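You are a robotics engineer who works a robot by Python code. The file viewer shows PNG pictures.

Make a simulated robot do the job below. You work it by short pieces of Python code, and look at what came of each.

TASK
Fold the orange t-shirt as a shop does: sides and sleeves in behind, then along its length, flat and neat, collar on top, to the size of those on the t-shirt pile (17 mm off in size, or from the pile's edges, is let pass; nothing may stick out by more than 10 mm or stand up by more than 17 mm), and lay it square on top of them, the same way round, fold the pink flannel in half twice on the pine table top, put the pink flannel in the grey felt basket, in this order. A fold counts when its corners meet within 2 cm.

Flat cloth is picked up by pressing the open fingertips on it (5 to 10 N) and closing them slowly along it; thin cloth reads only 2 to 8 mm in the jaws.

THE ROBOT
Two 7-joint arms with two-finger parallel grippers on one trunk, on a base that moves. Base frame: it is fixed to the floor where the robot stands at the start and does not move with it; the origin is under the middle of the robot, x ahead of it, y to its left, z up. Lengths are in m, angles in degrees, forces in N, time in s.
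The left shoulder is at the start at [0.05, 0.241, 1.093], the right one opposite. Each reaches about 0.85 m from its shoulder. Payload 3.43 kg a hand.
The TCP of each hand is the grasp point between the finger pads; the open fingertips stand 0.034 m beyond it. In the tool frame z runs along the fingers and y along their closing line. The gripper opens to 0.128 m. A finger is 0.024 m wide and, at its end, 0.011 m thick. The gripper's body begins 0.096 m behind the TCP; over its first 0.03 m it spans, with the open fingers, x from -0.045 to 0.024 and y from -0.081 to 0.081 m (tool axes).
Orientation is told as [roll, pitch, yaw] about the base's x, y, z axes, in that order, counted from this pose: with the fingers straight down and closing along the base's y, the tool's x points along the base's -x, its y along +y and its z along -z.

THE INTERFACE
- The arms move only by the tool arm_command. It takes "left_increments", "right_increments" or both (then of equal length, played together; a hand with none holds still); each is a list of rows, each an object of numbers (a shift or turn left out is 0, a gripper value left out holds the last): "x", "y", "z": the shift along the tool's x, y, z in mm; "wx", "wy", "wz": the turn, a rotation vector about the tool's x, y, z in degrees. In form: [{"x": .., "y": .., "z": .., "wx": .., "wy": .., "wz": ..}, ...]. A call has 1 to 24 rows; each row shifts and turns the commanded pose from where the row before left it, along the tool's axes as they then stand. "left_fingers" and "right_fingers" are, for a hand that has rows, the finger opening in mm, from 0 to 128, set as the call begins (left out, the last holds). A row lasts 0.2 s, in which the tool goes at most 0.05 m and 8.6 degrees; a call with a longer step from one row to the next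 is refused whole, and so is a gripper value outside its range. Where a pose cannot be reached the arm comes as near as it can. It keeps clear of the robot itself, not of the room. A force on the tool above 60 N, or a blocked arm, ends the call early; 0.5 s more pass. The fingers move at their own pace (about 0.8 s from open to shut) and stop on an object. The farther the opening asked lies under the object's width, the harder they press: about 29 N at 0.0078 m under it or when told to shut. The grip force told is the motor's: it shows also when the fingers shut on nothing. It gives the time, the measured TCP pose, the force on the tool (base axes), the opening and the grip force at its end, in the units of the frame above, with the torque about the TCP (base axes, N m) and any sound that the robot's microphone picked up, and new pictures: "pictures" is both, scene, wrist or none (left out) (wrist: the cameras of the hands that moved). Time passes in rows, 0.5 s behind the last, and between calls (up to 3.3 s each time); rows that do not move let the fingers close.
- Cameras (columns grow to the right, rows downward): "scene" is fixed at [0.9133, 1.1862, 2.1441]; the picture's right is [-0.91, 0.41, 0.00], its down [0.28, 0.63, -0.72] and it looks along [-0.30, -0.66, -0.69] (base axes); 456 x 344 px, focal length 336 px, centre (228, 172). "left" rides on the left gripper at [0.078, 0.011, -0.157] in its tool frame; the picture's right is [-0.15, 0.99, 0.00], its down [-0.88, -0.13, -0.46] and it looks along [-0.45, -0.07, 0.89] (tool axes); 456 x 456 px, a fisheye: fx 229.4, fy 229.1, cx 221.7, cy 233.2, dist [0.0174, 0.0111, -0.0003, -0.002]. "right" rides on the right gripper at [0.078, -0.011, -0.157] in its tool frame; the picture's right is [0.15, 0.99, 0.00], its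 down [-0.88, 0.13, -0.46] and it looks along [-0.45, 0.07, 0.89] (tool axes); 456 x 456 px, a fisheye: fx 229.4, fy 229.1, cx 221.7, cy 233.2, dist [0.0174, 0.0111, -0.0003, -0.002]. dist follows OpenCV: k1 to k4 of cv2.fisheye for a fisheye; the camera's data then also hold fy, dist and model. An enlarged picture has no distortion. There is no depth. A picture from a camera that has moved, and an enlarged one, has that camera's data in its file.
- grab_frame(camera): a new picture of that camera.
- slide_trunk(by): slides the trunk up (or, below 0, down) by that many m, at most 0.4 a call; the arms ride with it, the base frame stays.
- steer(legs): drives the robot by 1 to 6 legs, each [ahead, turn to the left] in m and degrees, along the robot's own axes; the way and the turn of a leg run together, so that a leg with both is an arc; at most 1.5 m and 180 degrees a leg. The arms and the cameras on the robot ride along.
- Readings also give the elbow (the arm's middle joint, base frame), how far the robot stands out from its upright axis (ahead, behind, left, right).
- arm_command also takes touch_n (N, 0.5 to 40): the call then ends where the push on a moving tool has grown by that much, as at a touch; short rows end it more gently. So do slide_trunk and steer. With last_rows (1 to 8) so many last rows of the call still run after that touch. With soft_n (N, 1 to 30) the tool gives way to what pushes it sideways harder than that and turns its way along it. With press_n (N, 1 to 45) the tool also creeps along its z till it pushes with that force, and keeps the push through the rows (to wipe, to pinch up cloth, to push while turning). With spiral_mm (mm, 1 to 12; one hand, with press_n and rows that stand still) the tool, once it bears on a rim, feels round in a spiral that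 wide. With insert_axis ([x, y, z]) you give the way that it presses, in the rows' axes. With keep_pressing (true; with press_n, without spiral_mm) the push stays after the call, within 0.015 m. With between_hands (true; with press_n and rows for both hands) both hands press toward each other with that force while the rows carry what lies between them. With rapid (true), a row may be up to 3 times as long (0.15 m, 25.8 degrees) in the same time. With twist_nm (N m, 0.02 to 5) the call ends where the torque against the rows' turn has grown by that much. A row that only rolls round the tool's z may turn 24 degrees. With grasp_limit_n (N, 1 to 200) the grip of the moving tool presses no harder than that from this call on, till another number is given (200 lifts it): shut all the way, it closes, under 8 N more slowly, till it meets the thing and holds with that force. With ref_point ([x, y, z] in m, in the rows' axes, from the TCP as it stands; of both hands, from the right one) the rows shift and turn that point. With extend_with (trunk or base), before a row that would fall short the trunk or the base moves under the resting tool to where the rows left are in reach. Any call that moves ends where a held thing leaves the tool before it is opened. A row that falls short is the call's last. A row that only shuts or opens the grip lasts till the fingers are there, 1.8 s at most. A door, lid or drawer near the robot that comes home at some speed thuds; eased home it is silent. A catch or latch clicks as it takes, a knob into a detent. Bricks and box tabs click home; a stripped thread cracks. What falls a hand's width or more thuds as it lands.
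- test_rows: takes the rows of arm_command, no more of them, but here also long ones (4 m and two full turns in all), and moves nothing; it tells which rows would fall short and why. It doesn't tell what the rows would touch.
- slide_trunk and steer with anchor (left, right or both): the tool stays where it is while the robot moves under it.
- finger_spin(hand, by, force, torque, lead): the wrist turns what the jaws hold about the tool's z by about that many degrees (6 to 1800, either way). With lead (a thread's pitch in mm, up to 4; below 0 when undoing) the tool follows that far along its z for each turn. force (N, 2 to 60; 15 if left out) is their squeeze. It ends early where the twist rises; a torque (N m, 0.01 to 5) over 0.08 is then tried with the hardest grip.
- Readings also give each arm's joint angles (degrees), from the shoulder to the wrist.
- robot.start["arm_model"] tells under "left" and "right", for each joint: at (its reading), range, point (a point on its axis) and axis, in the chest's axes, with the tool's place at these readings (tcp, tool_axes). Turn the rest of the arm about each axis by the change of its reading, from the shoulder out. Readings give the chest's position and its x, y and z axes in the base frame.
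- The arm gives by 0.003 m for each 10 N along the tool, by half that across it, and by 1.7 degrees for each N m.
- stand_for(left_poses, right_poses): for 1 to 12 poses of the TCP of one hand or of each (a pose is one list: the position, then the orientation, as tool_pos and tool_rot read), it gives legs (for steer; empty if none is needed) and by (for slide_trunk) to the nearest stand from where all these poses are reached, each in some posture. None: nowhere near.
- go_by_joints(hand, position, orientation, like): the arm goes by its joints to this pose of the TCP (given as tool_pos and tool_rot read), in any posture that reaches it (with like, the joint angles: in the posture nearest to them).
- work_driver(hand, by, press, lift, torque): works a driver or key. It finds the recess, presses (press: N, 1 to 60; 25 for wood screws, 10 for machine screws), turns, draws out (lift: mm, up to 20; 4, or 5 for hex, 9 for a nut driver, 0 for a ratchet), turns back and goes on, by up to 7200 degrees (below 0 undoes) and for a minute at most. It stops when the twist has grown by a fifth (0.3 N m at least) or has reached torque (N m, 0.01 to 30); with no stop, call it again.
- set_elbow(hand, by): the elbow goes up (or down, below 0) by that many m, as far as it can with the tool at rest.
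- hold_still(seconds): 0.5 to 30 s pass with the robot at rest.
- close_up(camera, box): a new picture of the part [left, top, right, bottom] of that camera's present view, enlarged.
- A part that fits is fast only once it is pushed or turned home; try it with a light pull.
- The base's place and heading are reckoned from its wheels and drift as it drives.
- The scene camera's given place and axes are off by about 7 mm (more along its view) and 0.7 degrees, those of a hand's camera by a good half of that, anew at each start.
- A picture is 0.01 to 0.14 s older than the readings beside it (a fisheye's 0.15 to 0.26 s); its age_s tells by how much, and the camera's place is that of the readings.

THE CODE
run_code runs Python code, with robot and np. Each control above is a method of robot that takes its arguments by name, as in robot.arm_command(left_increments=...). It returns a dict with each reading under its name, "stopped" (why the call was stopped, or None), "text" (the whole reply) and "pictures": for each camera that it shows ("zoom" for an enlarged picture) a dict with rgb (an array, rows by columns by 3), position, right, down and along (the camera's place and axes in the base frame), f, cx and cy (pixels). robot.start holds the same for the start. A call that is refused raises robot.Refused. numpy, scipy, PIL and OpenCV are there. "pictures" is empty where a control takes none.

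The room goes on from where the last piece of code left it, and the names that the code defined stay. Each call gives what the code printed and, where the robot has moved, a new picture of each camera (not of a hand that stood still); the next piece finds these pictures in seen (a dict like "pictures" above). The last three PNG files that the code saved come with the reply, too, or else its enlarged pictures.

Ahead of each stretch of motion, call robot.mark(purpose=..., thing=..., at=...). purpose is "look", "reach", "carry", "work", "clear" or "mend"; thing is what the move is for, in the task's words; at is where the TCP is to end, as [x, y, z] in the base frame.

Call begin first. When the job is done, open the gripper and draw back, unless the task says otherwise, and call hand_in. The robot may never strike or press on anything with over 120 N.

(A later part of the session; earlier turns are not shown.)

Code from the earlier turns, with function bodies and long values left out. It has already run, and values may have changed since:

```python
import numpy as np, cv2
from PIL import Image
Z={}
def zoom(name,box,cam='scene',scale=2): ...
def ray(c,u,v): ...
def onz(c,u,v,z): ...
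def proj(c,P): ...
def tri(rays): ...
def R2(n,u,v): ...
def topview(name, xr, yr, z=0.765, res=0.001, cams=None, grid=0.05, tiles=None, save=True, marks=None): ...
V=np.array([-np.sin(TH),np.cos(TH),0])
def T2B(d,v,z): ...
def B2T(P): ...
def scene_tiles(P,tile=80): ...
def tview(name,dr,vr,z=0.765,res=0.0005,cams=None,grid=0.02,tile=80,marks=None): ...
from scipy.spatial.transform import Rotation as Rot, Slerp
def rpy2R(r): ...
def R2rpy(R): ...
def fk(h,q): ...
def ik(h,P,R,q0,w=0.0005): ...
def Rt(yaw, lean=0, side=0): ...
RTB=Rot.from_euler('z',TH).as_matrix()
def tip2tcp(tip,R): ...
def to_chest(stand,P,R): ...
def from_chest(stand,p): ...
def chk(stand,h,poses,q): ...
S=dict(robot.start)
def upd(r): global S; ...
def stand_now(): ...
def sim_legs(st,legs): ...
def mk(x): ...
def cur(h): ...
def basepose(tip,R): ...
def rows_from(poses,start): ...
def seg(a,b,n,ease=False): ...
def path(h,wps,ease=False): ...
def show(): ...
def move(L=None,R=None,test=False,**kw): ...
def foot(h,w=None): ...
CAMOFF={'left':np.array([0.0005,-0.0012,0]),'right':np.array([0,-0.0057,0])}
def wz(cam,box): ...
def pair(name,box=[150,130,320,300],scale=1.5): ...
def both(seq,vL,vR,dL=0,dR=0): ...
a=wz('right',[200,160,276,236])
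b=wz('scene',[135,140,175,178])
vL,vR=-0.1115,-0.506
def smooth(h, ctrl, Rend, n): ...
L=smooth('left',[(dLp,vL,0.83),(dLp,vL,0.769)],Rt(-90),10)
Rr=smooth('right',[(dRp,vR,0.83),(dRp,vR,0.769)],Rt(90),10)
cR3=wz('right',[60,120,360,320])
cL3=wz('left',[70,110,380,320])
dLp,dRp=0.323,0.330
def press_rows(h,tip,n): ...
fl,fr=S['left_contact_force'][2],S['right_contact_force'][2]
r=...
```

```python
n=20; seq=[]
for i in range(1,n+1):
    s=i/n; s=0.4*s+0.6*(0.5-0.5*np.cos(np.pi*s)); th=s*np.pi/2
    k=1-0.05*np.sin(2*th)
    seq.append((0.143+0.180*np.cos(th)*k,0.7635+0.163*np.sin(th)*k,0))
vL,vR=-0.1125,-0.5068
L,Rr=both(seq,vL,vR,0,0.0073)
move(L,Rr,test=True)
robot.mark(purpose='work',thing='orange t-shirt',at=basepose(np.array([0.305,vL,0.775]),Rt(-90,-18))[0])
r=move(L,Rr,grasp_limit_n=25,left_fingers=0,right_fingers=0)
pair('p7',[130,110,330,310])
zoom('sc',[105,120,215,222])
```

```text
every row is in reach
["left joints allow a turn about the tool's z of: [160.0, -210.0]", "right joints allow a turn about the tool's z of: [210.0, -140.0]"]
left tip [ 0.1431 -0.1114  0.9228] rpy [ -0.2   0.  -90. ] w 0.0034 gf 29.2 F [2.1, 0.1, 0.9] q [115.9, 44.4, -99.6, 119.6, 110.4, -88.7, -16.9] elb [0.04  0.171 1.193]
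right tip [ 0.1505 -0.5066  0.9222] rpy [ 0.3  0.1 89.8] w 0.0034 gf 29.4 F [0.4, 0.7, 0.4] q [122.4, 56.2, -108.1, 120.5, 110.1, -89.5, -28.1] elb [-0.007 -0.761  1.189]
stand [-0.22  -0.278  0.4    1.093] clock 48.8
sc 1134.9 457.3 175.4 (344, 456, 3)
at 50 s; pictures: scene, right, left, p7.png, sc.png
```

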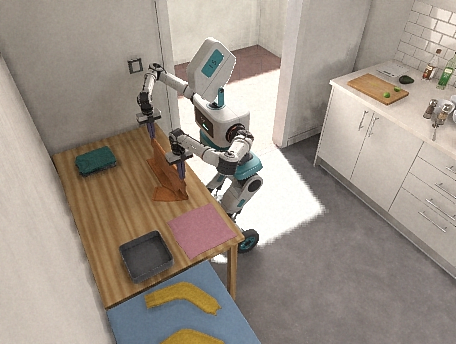

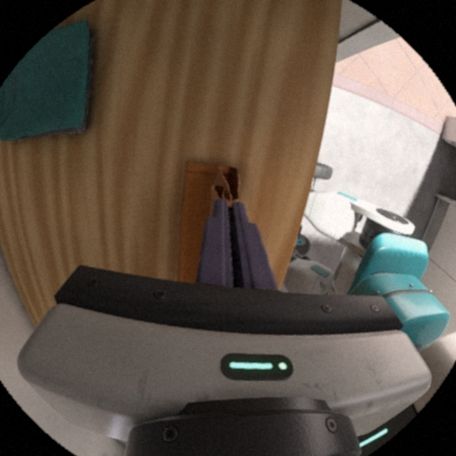

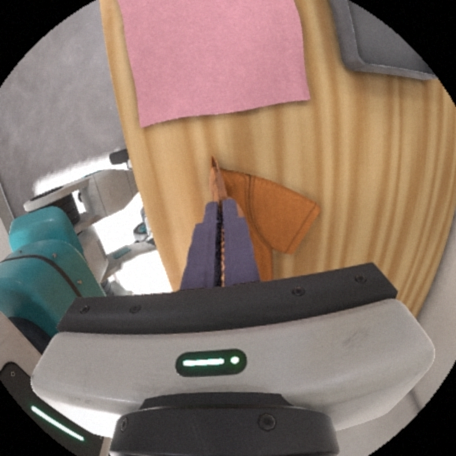

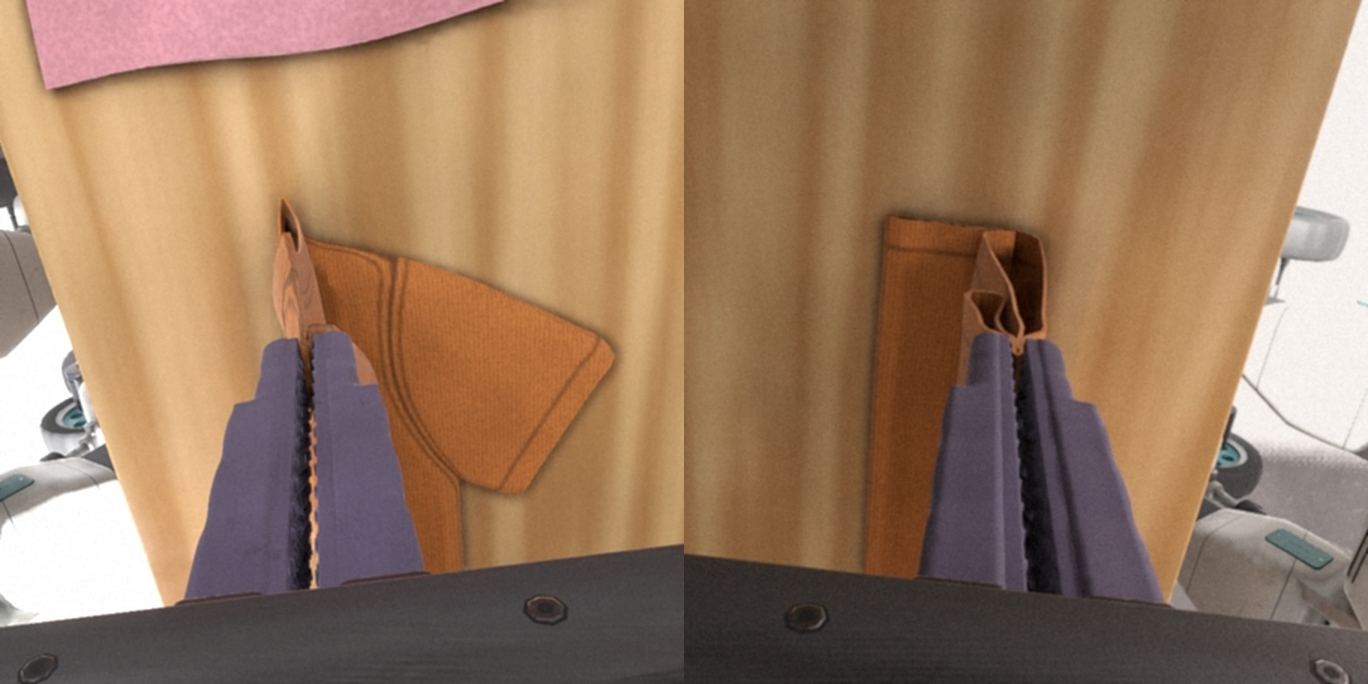

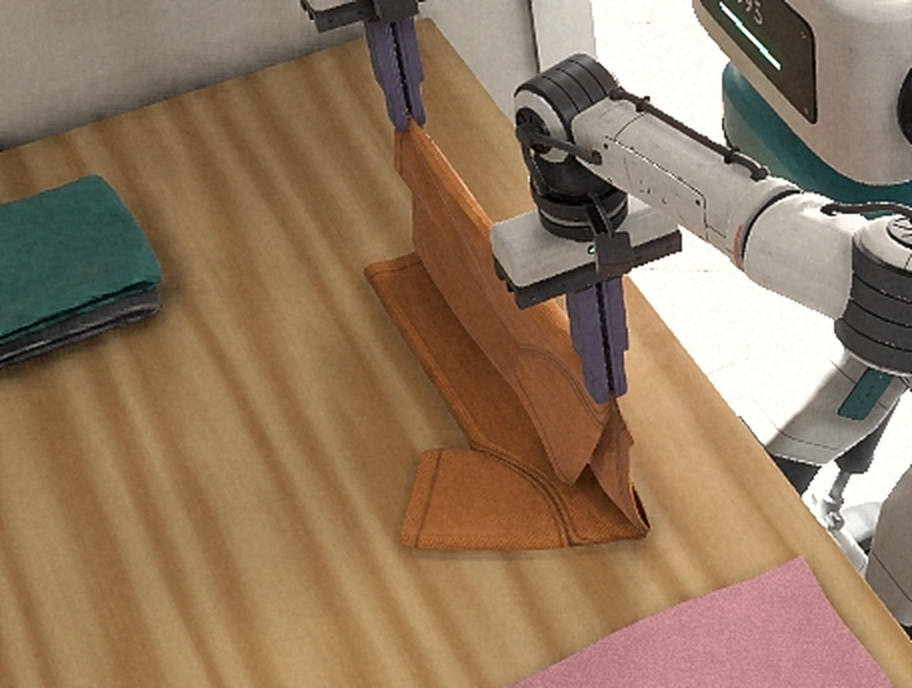

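```python
def onv(c,u,v,vv):
    o,d=ray(c,u,v); s=(vv-o@V)/(d@V); return B2T(o+d*s)
c=Z['sc']
print('sleeve2 tip',onv(c,575/2,482/2,-0.185))
print('sleeve1 tip scene',B2T(onz(c,403/2,545/2,0.764)),'wrist',B2T(onz(Z['p7left'],614/1.5,350/1.5,0.764)))
print('left tip in scene',onv(c,609/2,400/2,-0.100))
print('seam1 hem',B2T(onz(Z['p7right'],(889-684)/1.5,216/1.5,0.764)),'armpit',B2T(onz(Z['p7left'],460/1.5,482/1.5,0.764)))
print('seam2 hem',onv(Z['p7right'],(966-684)/1.5,293/1.5,-0.521))
a=wz('right',[190,150,266,226]); b=wz('scene',[150,155,200,205]); 
Image.fromarray(np.hstack([cv2.resize(a['rgb'],(700,700),interpolation=cv2.INTER_CUBIC),cv2.resize(b['rgb'],(928,700),interpolation=cv2.INTER_CUBIC)])).save('hem.png')
```

```text
sleeve2 tip [ 0.15154298 -0.185       0.76410563]
sleeve1 tip scene [ 0.3003104  -0.19349236  0.764     ] wrist [ 0.3013839  -0.18677837  0.764     ]
left tip in scene [ 0.14416303 -0.1         0.9286341 ]
seam1 hem [ 0.2105099  -0.52107427  0.764     ] armpit [ 0.21276955 -0.26060351  0.764     ]
seam2 hem [ 0.16743782 -0.521       0.88537817]
at 50 s; pictures: hem.png
```

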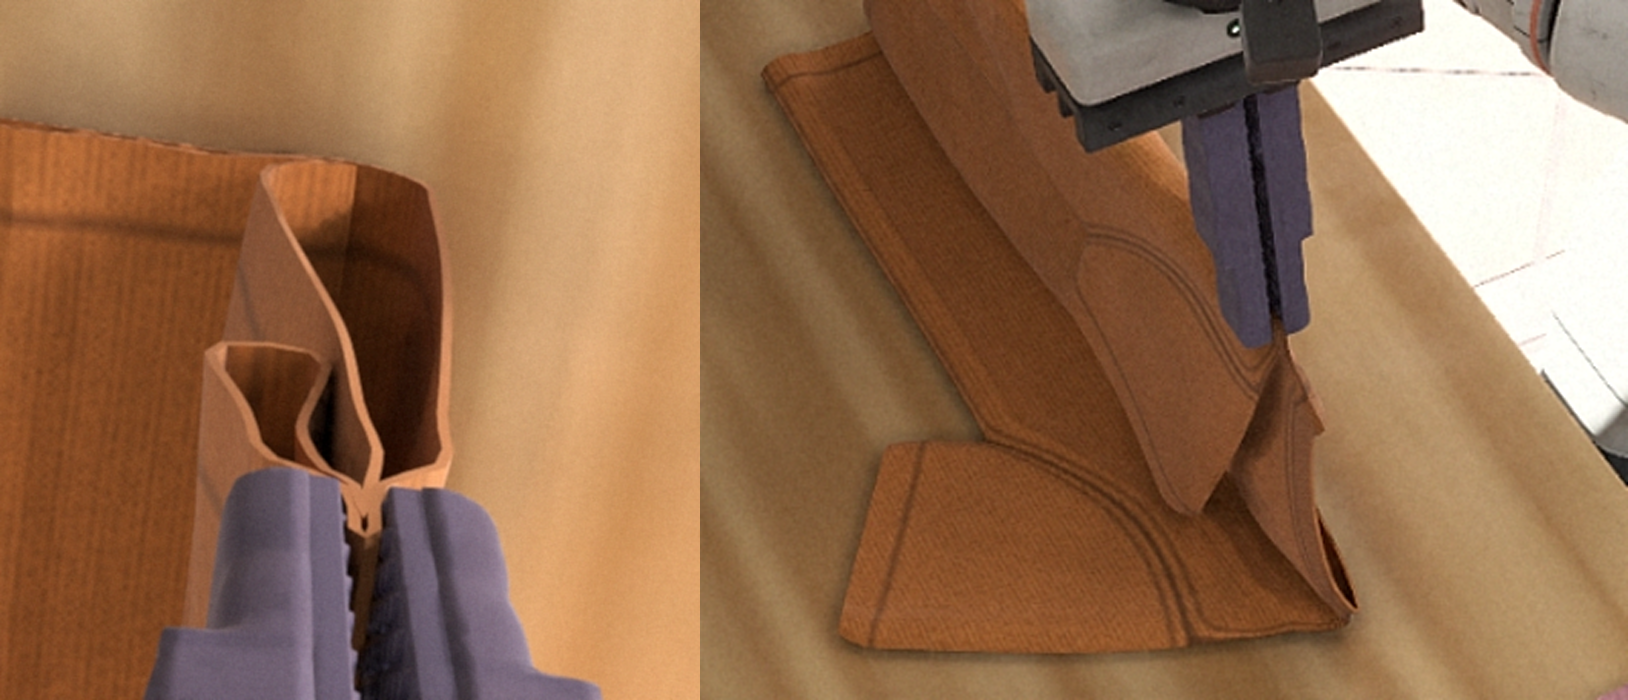

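```python
n=22; seq=[]
for i in range(1,n+1):
    s=i/n; s=0.6*s+0.4*(0.5-0.5*np.cos(np.pi*s)); f=s-0.045*np.sin(2*np.pi*s)+0.025*np.sin(np.pi*s)
    seq.append((0.143+0.162*s,0.9228-0.148*f,-18*min(1,s*1.3)))
vL,vR=-0.1117,-0.5068
L,Rr=both(seq,vL,vR,0,0.0065)
move(L,Rr,test=True)
r=move(L,Rr)
pair('p8',{'left':[60,130,280,330],'right':[180,130,400,330]})
zoom('sc',[105,130,205,222])
```

```text
every row is in reach
["left joints allow a turn about the tool's z of: [110.0, -240.0]", "right joints allow a turn about the tool's z of: [240.0, -110.0]"]
left tip [ 0.3051 -0.1125  0.7759] rpy [-17.7   0.1 -90.3] w 0.0034 gf 29.4 F [-0.4, 0.9, 2.3] q [90.5, 15.4, -106.0, 50.3, 110.1, -93.1, -57.6] elb [0.131 0.032 1.091]
right tip [ 0.3107 -0.5063  0.7755] rpy [17.4 -0.1 90.2] w 0.0034 gf 29.4 F [-0.8, 0.4, -0.5] q [93.2, 23.3, -112.2, 52.1, 113.3, -91.2, -64.6] elb [ 0.122 -0.62   1.103]
stand [-0.22  -0.278  0.4    1.094] clock 54.4
sc 1258.3 501.0 157.0 (344, 456, 3)
at 54 s; pictures: scene, right, left, p8.png, sc.png
```

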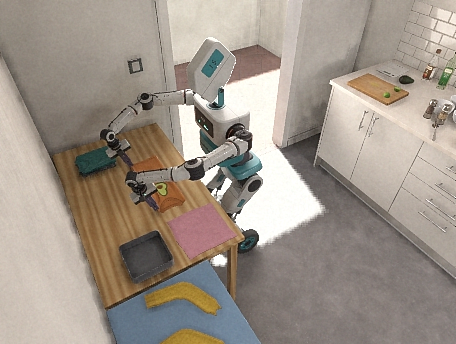

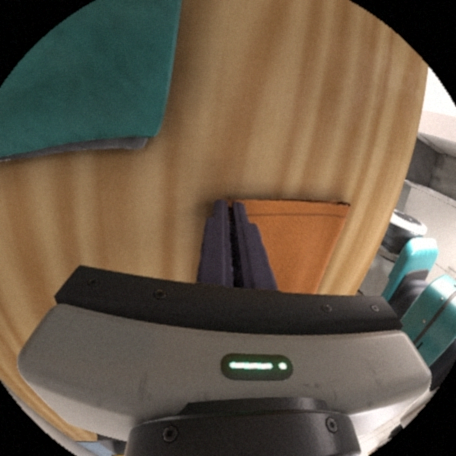

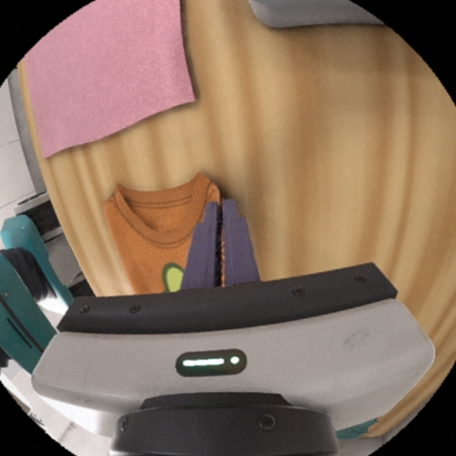

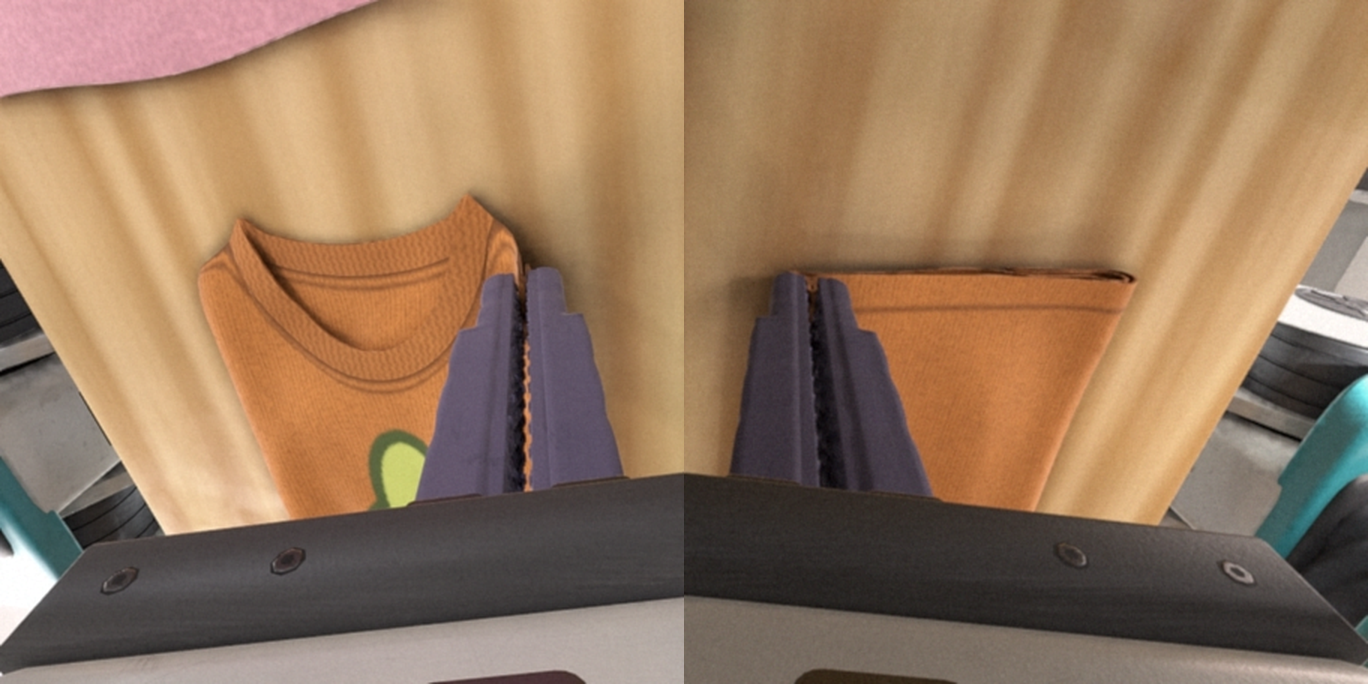

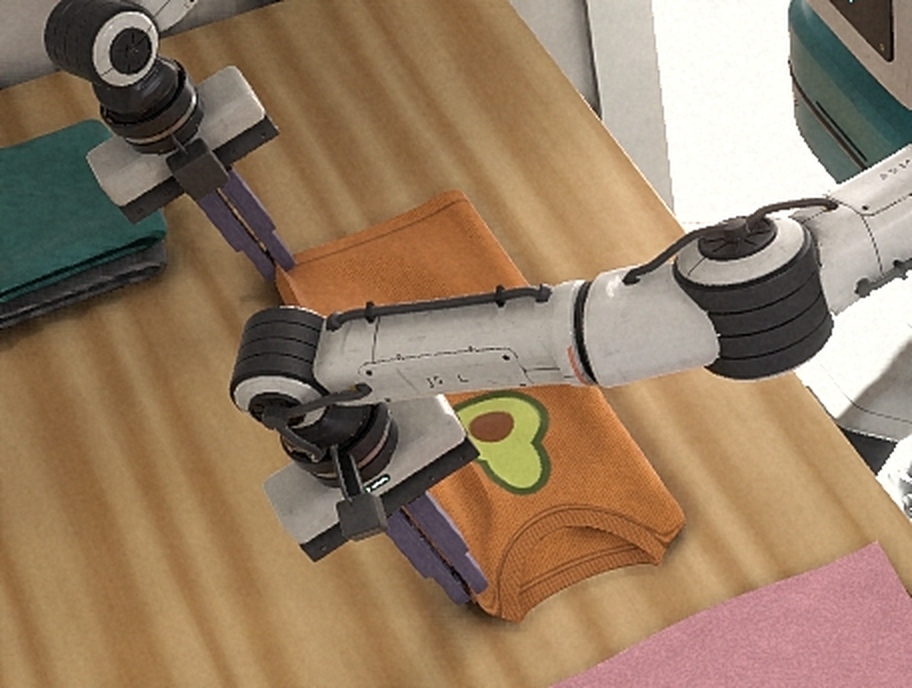

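```python
for z in(0.766,0.772):
    print(z,'hem fold1',B2T(onz(Z['p8right'],(1134-684)/1.5,279/1.5,z)),'sh fold1',B2T(onz(Z['p8left'],199/1.5,275/1.5,z)),B2T(onz(Z['p8left'],280/1.5,500/1.5,z)),'neck',B2T(onz(Z['p8left'],243/1.5,218/1.5,z)),B2T(onz(Z['p8left'],471/1.5,194/1.5,z)))
a=wz('right',[210,170,290,240]); b=wz('right',[285,170,365,240]); 
Image.fromarray(np.hstack([cv2.resize(a['rgb'],(700,700),interpolation=cv2.INTER_CUBIC),cv2.resize(b['rgb'],(700,700),interpolation=cv2.INTER_CUBIC)])).save('hem.png')
```

```text
0.766 hem fold1 [ 0.14218491 -0.52167447  0.766     ] sh fold1 [ 0.14736061 -0.09940068  0.766     ] [ 0.13624933 -0.23302786  0.766     ] neck [ 0.18402989 -0.07593397  0.766     ] [ 0.28740751 -0.0747926   0.766     ]
0.772 hem fold1 [ 0.1499819  -0.52370516  0.772     ] sh fold1 [ 0.15454676 -0.09740305  0.772     ] [ 0.14378884 -0.22678058  0.772     ] neck [ 0.19004987 -0.07468264  0.772     ] [ 0.29013984 -0.07357756  0.772     ]
at 54 s; pictures: hem.png
```

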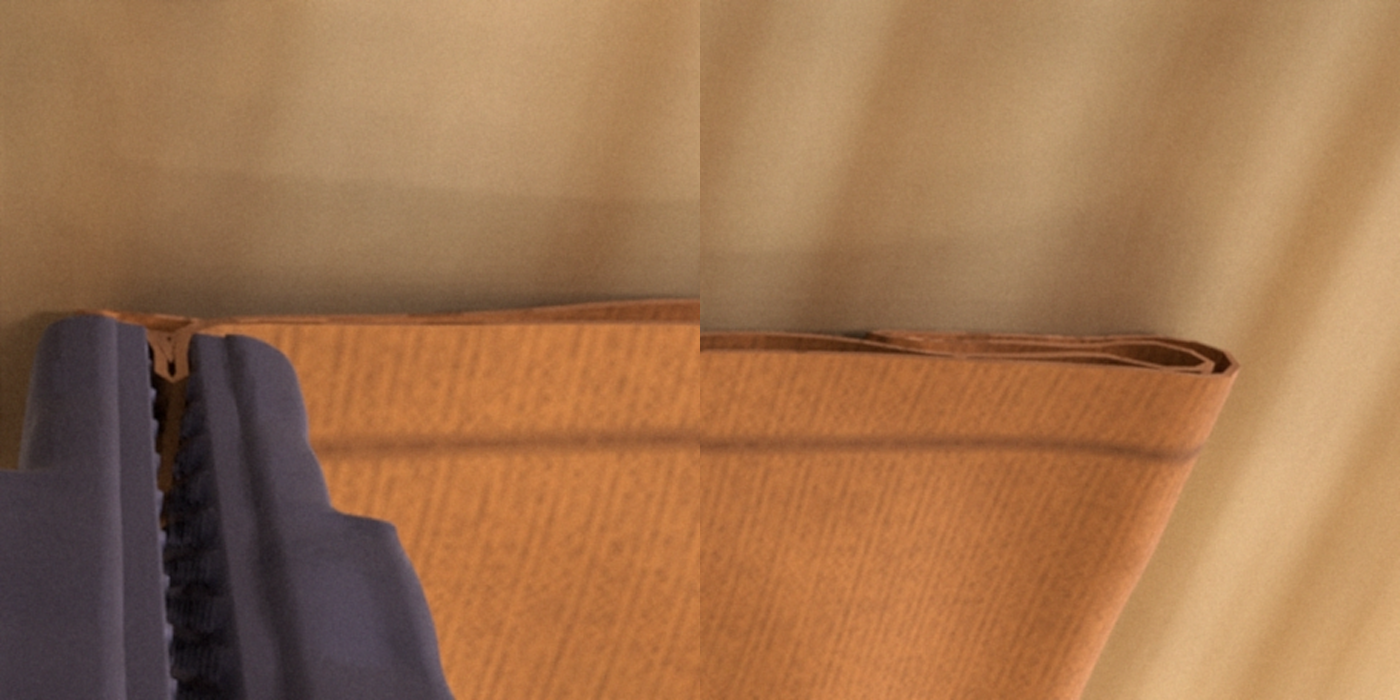

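```python
seq=[(0.3055,0.778,-18),(0.307,0.780,-18),(0.309,0.782,-18),(0.312,0.784,-18),(0.315,0.787,-17),(0.317,0.795,-15),(0.316,0.808,-12),(0.313,0.824,-8),(0.308,0.84,-4)]
L,Rr=both(seq,-0.112,-0.5065,0,0.006)
move(L,Rr,test=True)
robot.mark(purpose='clear',thing='orange t-shirt',at=basepose(np.array([0.308,vL,0.84]),Rt(-90,-4))[0])
r=move(L,Rr,left_fingers=44,right_fingers=44)
pair('p9',{'left':[80,120,280,320],'right':[180,130,380,330]})
zoom('sc',[105,130,205,222])
```

```text
every row is in reach
["left joints allow a turn about the tool's z of: [130.0, -230.0]", "right joints allow a turn about the tool's z of: [230.0, -120.0]"]
left tip [ 0.3078 -0.1118  0.8394] rpy [ -3.8   0.1 -89.8] w 0.0436 gf 0.1 F [-0.2, 0.5, 0.5] q [101.8, 26.8, -106.4, 76.2, 105.6, -84.7, -43.5] elb [0.107 0.091 1.146]
right tip [ 0.3149 -0.5062  0.8396] rpy [ 4.1  0.1 89.8] w 0.0436 gf 0.0 F [0.8, -0.5, -0.4] q [105.2, 34.4, -112.5, 76.2, 108.2, -83.2, -51.9] elb [ 0.089 -0.674  1.156]
stand [-0.22  -0.278  0.4    1.093] clock 56.8
sc 1258.3 501.0 157.0 (344, 456, 3)
at 57 s; pictures: scene, right, left, p9.png, sc.png
```

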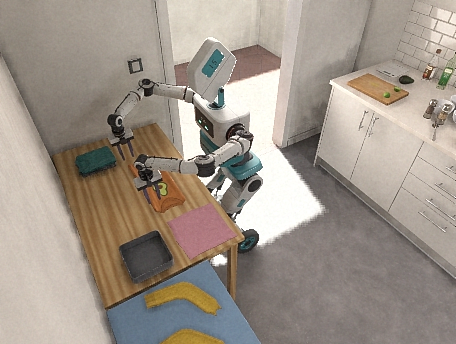

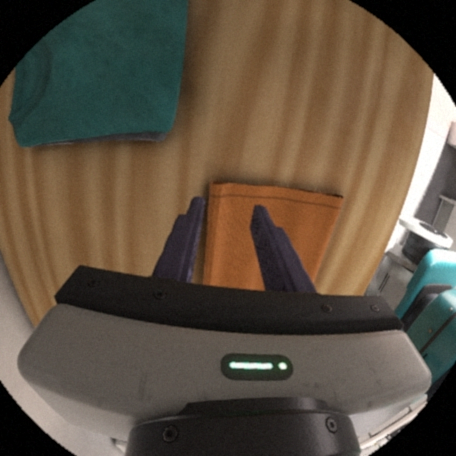

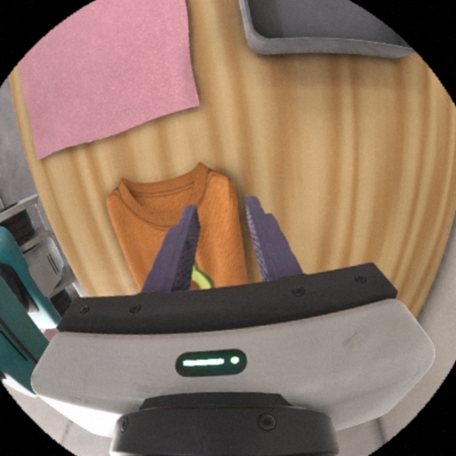

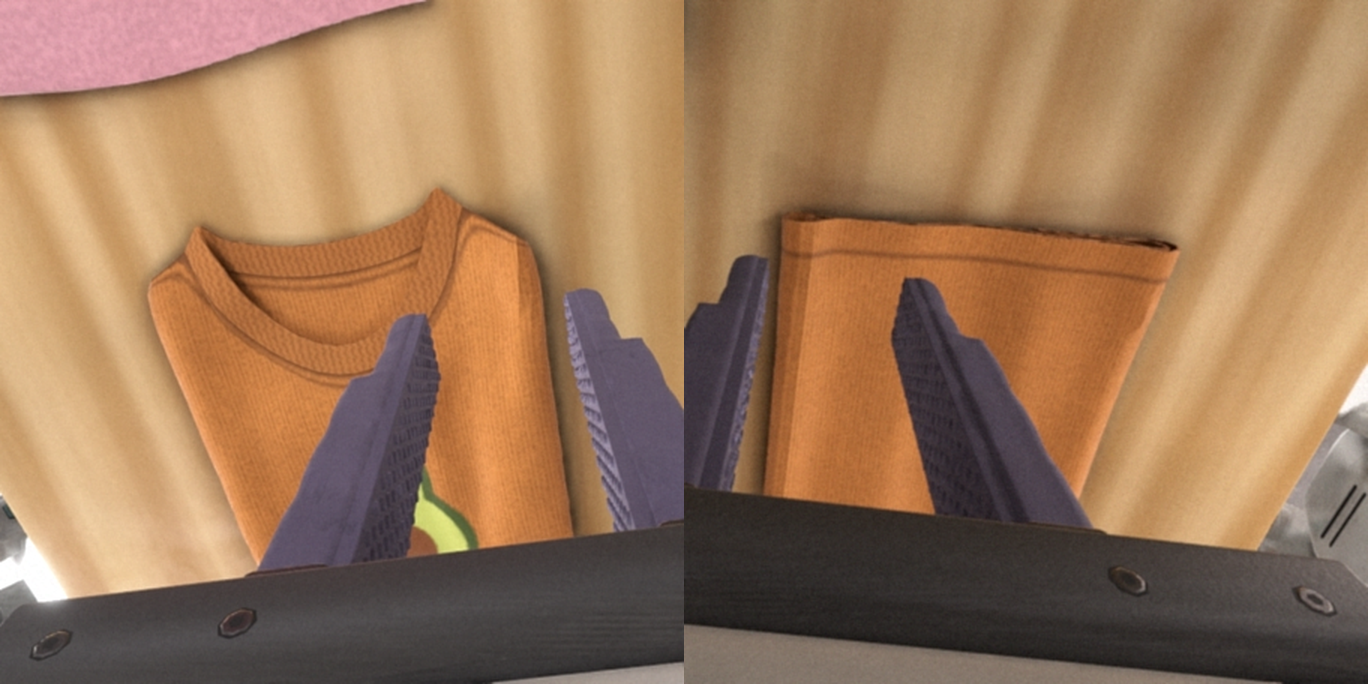

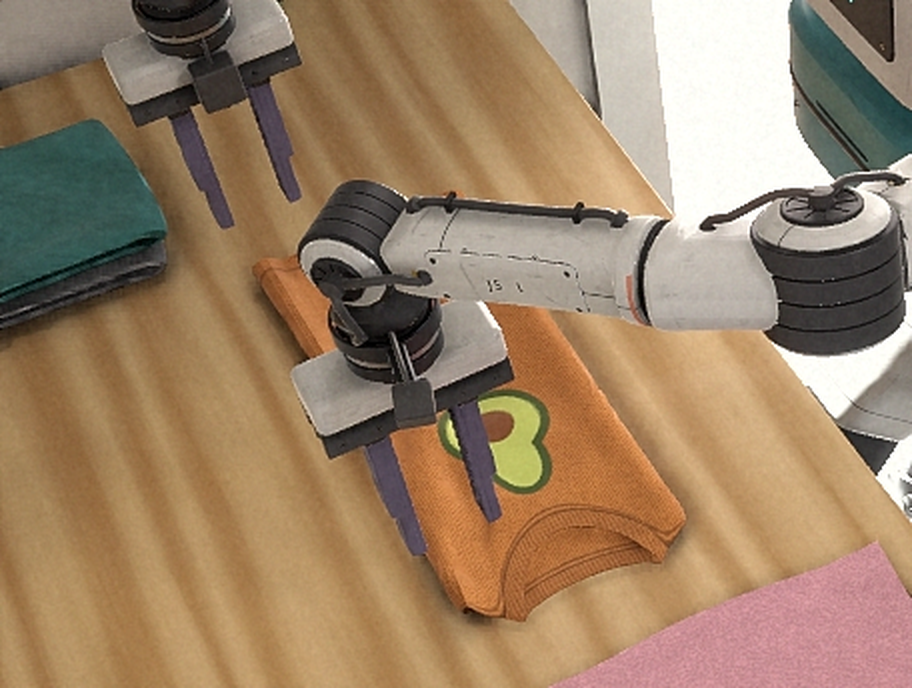

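```python
a=wz('right',[200,150,280,230]); b=wz('right',[270,155,350,235]); 
Image.fromarray(np.hstack([cv2.resize(a['rgb'],(700,700),interpolation=cv2.INTER_CUBIC),cv2.resize(b['rgb'],(700,700),interpolation=cv2.INTER_CUBIC)])).save('hem.png')
b=wz('scene',[145,178,190,215]); Image.fromarray(cv2.resize(b['rgb'],(1140,860),interpolation=cv2.INTER_CUBIC)).save('sh.png')
a,_=tview('wR',(0.11,0.37),(-0.56,-0.31),z=0.770,res=0.0004,cams=[Z['p9right']],grid=0.02);
b,_=tview('wL',(0.11,0.37),(-0.31,-0.04),z=0.770,res=0.0004,cams=[Z['p9left']],grid=0.02);
Image.fromarray(np.hstack([np.array(Image.open('wL.png')),np.array(Image.open('wR.png'))])).save('both.png')
import os; os.remove('wL.png'); os.remove('wR.png')
```

```text
at 57 s; pictures: hem.png, sh.png, both.png
```

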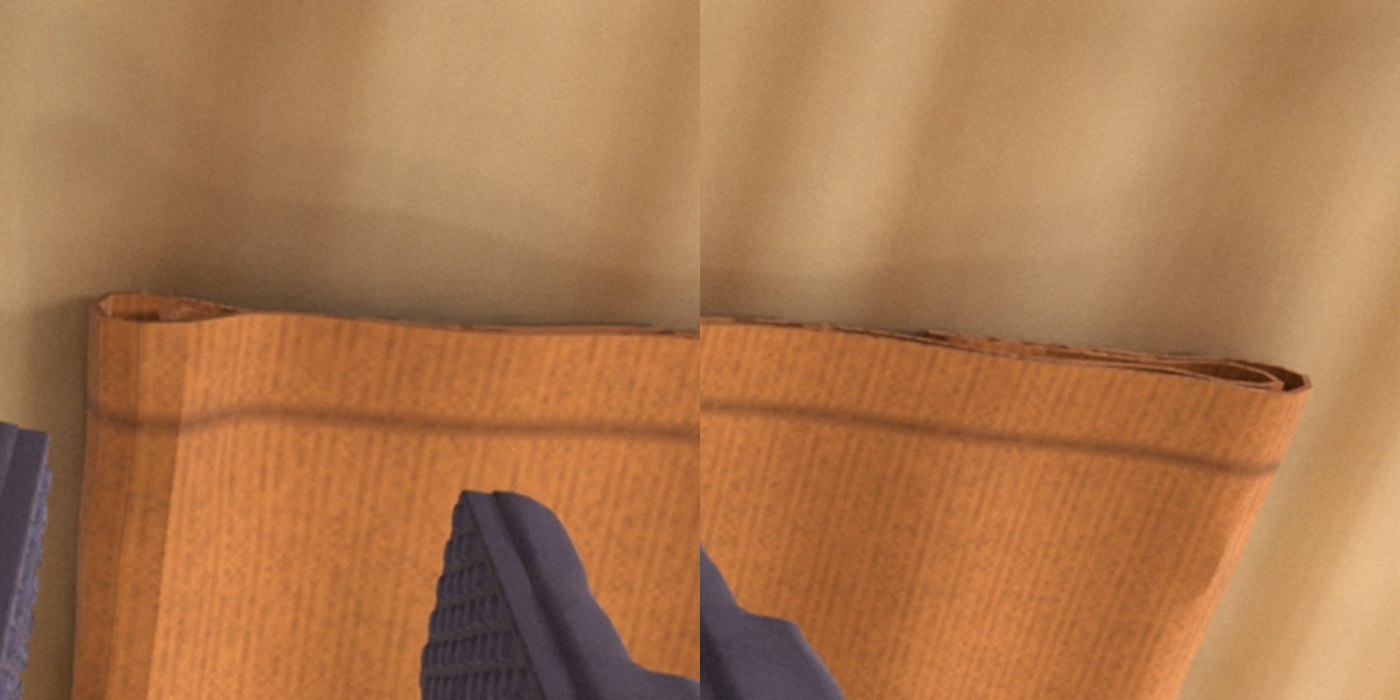

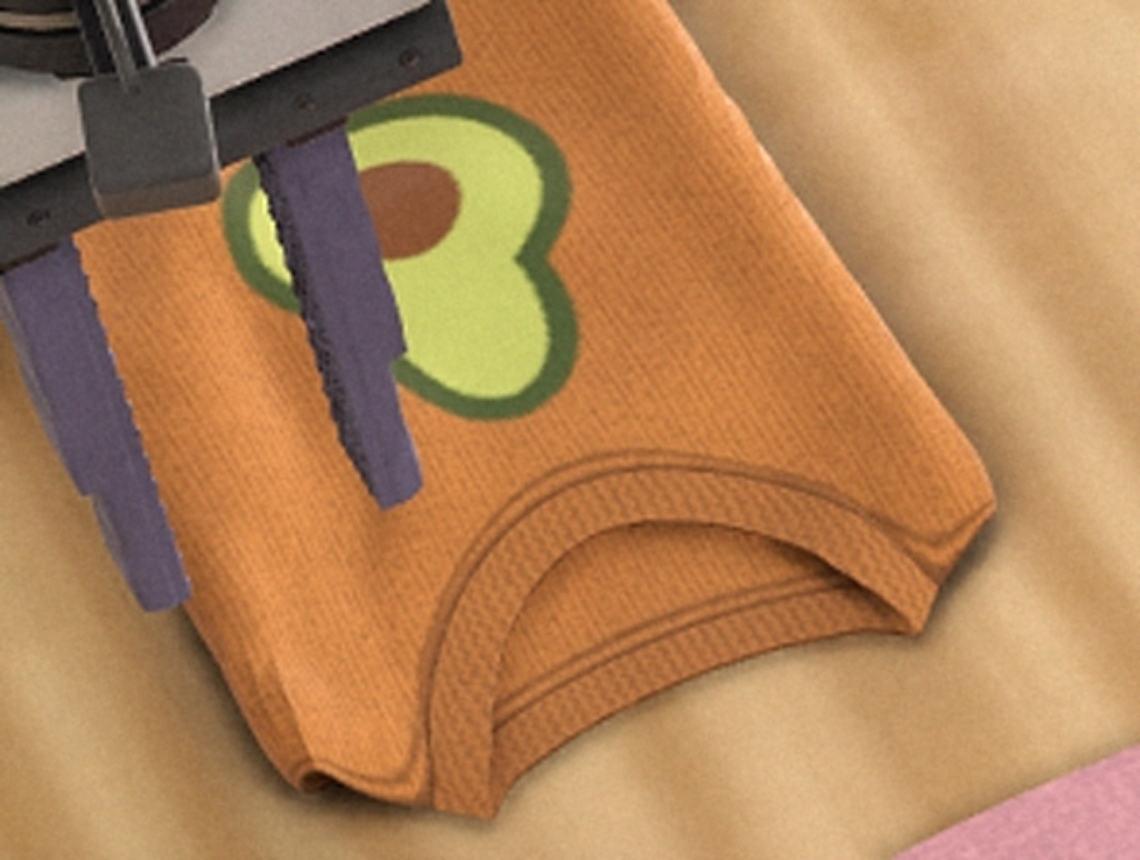

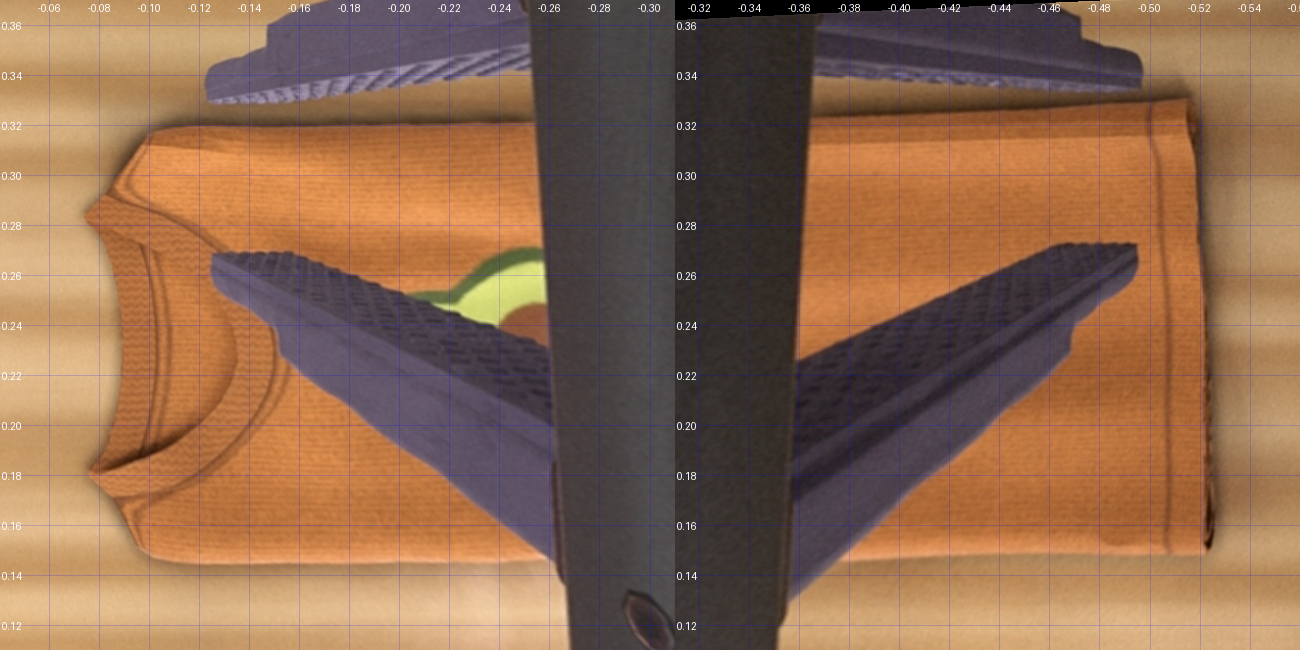

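```python
cP2=wz('right',[5,0,200,165]); Z['cP2']=cP2
cPc=dict(Z['cP']); cPc['position']=np.array(cPc['position'])+(RTB@Rt(90))@CAMOFF['right']; Z['cPc']=cPc
print(B2T(np.array(cP2['position'])),B2T(np.array(cPc['position'])))
Image.fromarray(cP2['rgb']).resize((912,912),Image.LANCZOS).save('cP.png')
tview('wP',(0.32,0.66),(-0.82,-0.50),z=0.795,res=0.0004,cams=[cP2]);
```

```text
[ 0.34517436 -0.5841729   1.02919247] [ 0.28007108 -0.58120796  1.0708    ]
at 57 s; pictures: cP.png, wP.png
```

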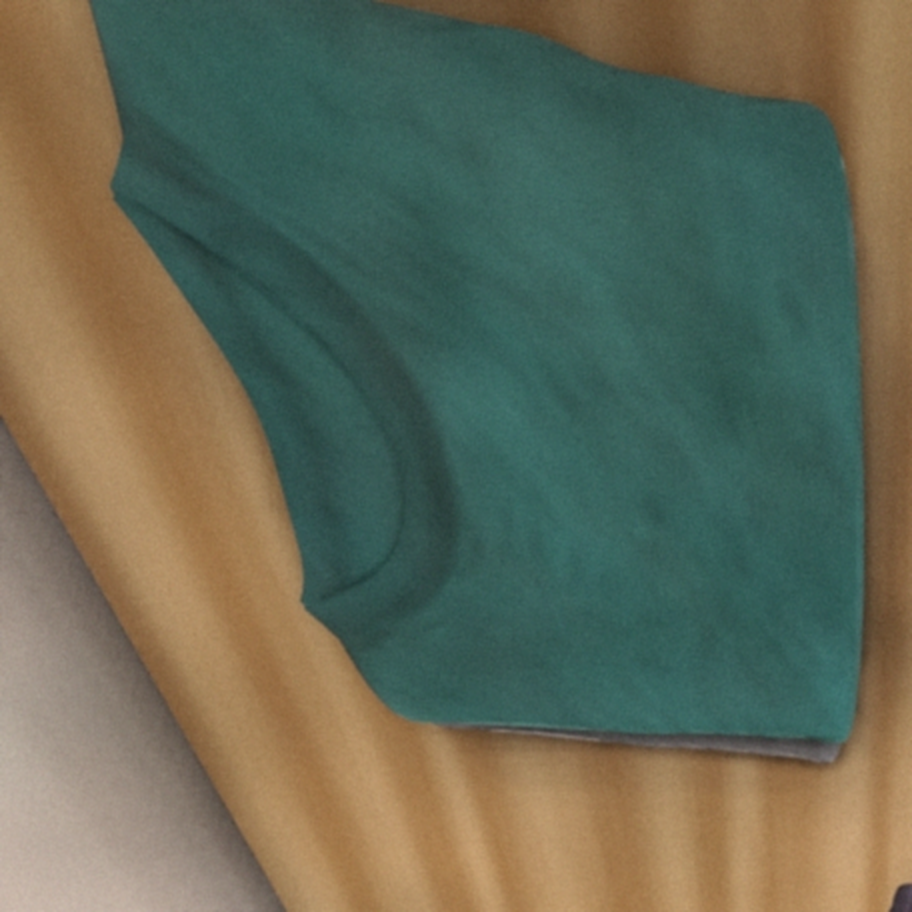

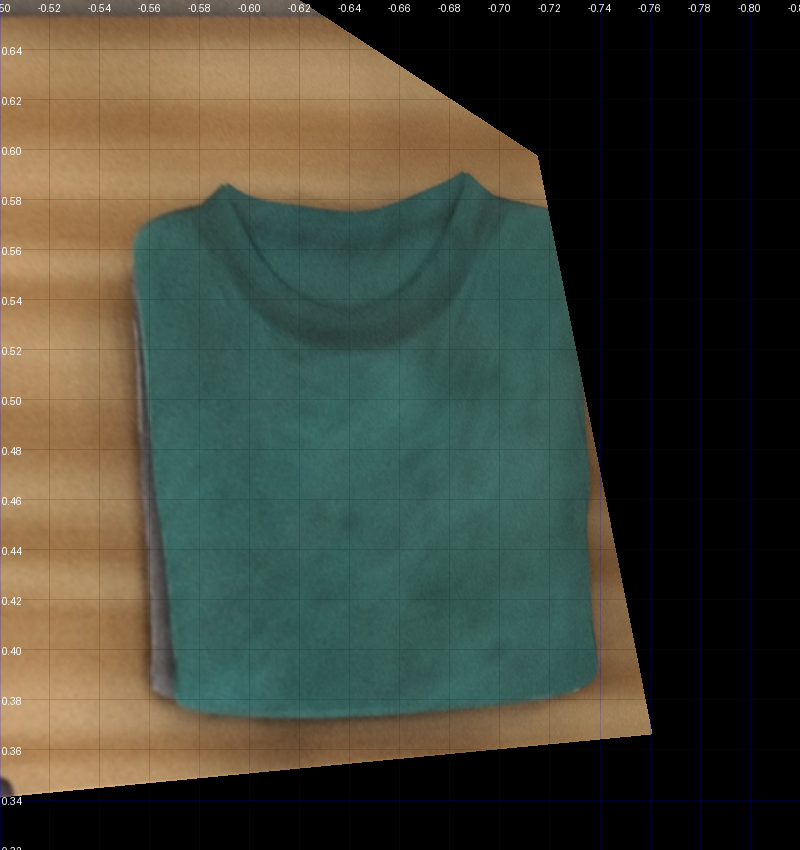

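```python
PY=3.0
Rp=Rot.from_euler('z',PY,degrees=True).as_matrix()
PO=np.array([0.373,-0.651,0])   # middle of the pile's near edge
HW=0.0735
def pilepose(h,s,z,lean,PO=None):
    PO=globals()['PO'] if PO is None else PO
    sg=1 if h=='left' else -1
    return PO+Rp@np.array([s,sg*HW,z]), Rp@Rt(-90*sg,lean)
def wrist(tip,R): return tip-R[:,2]*0.27
def shoulder(st,h): return from_chest(st,np.array([0.05,0.2412 if h=='left' else -0.2412,0]))
for zc in[1.13]:
  for d in[-0.17,-0.19]:
    for hd in[0,-10,-20,-30]:
        for v in[-0.34,-0.38,-0.42,-0.46]:
            st=(d,v,hd,zc); o=[]
            for h in['left','right']:
                o.append(np.linalg.norm(wrist(*pilepose(h,0.212,1.01,68))-shoulder(st,h)))
            w=wrist(*pilepose('right',0.015,0.815,40)); s=shoulder(st,'right'); D=np.linalg.norm(w-s)
            off=np.sqrt(0.305**2-(D/2)**2); ax=(w-s)/D; out=np.cross(ax,[0,0,1]); out/=np.linalg.norm(out)
            if max(o)<0.6: print(st,np.round(o,3),'end D %.2f'%D,'elbow v flat %.3f'%(((w+s)/2+out*off)[1]),'mid v %.3f off %.3f'%((w+s)[1]/2,off))
```

```text
(-0.17, -0.46, 0, 1.13) [0.578 0.46 ] end D 0.36 elbow v flat -0.963 mid v -0.717 off 0.247
(-0.17, -0.38, -10, 1.13) [0.593 0.511] end D 0.41 elbow v flat -0.897 mid v -0.679 off 0.226
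(-0.17, -0.42, -10, 1.13) [0.565 0.505] end D 0.40 elbow v flat -0.926 mid v -0.699 off 0.230
(-0.17, -0.46, -10, 1.13) [0.538 0.502] end D 0.40 elbow v flat -0.950 mid v -0.719 off 0.232
(-0.17, -0.34, -20, 1.13) [0.583 0.563] end D 0.46 elbow v flat -0.846 mid v -0.658 off 0.199
(-0.17, -0.38, -20, 1.13) [0.553 0.554] end D 0.45 elbow v flat -0.877 mid v -0.678 off 0.205
(-0.17, -0.42, -20, 1.13) [0.524 0.548] end D 0.44 elbow v flat -0.905 mid v -0.698 off 0.210
(-0.17, -0.46, -20, 1.13) [0.497 0.545] end D 0.44 elbow v flat -0.930 mid v -0.718 off 0.212
(-0.17, -0.38, -30, 1.13) [0.511 0.597] end D 0.49 elbow v flat -0.848 mid v -0.673 off 0.180
(-0.17, -0.42, -30, 1.13) [0.482 0.591] end D 0.48 elbow v flat -0.876 mid v -0.693 off 0.185
(-0.17, -0.46, -30, 1.13) [0.454 0.587] end D 0.48 elbow v flat -0.901 mid v -0.713 off 0.188
(-0.19, -0.46, 0, 1.13) [0.594 0.48 ] end D 0.38 elbow v flat -0.956 mid v -0.717 off 0.240
(-0.19, -0.42, -10, 1.13) [0.58  0.525] end D 0.42 elbow v flat -0.917 mid v -0.699 off 0.221
(-0.19, -0.46, -10, 1.13) [0.554 0.522] end D 0.42 elbow v flat -0.942 mid v -0.719 off 0.223
(-0.19, -0.34, -20, 1.13) [0.596 0.582] end D 0.48 elbow v flat -0.836 mid v -0.658 off 0.188
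(-0.19, -0.38, -20, 1.13) [0.567 0.574] end D 0.47 elbow v flat -0.867 mid v -0.678 off 0.195
(-0.19, -0.42, -20, 1.13) [0.538 0.568] end D 0.46 elbow v flat -0.895 mid v -0.698 off 0.199
(-0.19, -0.46, -20, 1.13) [0.512 0.565] end D 0.46 elbow v flat -0.919 mid v -0.718 off 0.201
at 57 s; pictures: none, as the robot has not moved
```

```python
def ony(c,u,v,y):
    o,d=ray(c,u/2,v/2); return o+d*(y-o[1])/d[1]
for y in(0.15,0.18,0.2): print(y,ony(Z['rob2'],520,510,y),ony(Z['rob2'],690,445,y),ony(Z['rob2'],618,560,y))
vM=-0.305
L=smooth('left',[(0.17,-0.20,0.84),(0.161,vM,0.84),(0.161,vM,0.80)],Rt(0),18)
Rr=smooth('right',[(0.32,-0.40,0.84),(0.308,vM,0.84),(0.308,vM,0.80)],Rt(180),18)
rw=rows_from(L,cur('left')); print(max(np.linalg.norm([r['wx'],r['wy'],r['wz']]) for r in rw))
move(L,Rr,test=True)
st=stand_now()
for h,P in(('left',L),('right',Rr)):
    q=np.array(S[h+'_joint angles'])
    for t,R in P[2::3]:
        p,r=to_chest(st,tip2tcp(t,R),R); q,e,ea,pts=ik(h,p,r,q)
    print(h,np.round(q),e,np.round(from_chest(st,pts[3]),3))
```

```text
0.15 [-0.00562595  0.15        0.71058683] [-0.17701212  0.15        0.71661684] [-0.12945235  0.15        0.58978127]
0.18 [0.02097874 0.18       0.75208982] [-0.14544547  0.18        0.75794525] [-0.09926265  0.18        0.63478181]
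0.2 [0.0387152  0.2        0.77975848] [-0.12440103  0.2         0.78549752] [-0.07913618  0.2         0.66478217]
7.996390854098942
every row is in reach
left [ 108.    5. -113.   99.  106.  -67.   87.] 4.095318611924052e-08 [ 0.125 -0.028  1.183]
right [  97.    9. -106.   70.  101.  -79. -121.] 3.0756996358306895e-08 [ 0.139 -0.548  1.124]
at 57 s; pictures: scene
```

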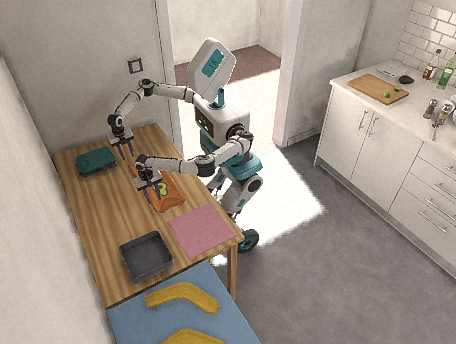

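```python
robot.mark(purpose='reach',thing='orange t-shirt',at=basepose(np.array([0.161,vM,0.766]),Rt(0))[0])
r=move(L,Rr,left_fingers=56,right_fingers=56)
cR3=wz('right',[60,120,400,320]); cL3=wz('left',[60,110,400,320])
tview('wR',(0.11,0.40),(-0.56,-0.04),z=0.770,res=0.0005,cams=[cR3],grid=0.02,marks=foot('right'));
tview('wL',(0.09,0.36),(-0.56,-0.04),z=0.770,res=0.0005,cams=[cL3],grid=0.02,marks=foot('left'));
zoom('sc',[105,110,225,222])
```

```text
["left joints allow a turn about the tool's z of: [260.0, -100.0]", "right joints allow a turn about the tool's z of: [310.0, -50.0]"]
left tip [ 0.1613 -0.3051  0.8011] rpy [-0.1 -0.1  0. ] w 0.0565 gf 0.1 F [1.1, 0.9, 2.5] q [108.1, 4.1, -112.9, 97.9, 106.2, -67.0, 86.5] elb [ 0.124 -0.028  1.183]
right tip [ 0.3079 -0.3056  0.8006] rpy [-1.000e-01 -4.000e-01 -1.797e+02] w 0.0565 gf 0.1 F [-0.3, -0.5, 0.2] q [96.4, 9.6, -105.1, 69.3, 101.4, -79.4, -122.1] elb [ 0.137 -0.547  1.123]
stand [-0.22  -0.278  0.4    1.094] clock 60.8
sc 1033.6 421.5 190.4 (344, 456, 3)
at 61 s; pictures: scene, right, left, wR.png, wL.png, sc.png
```

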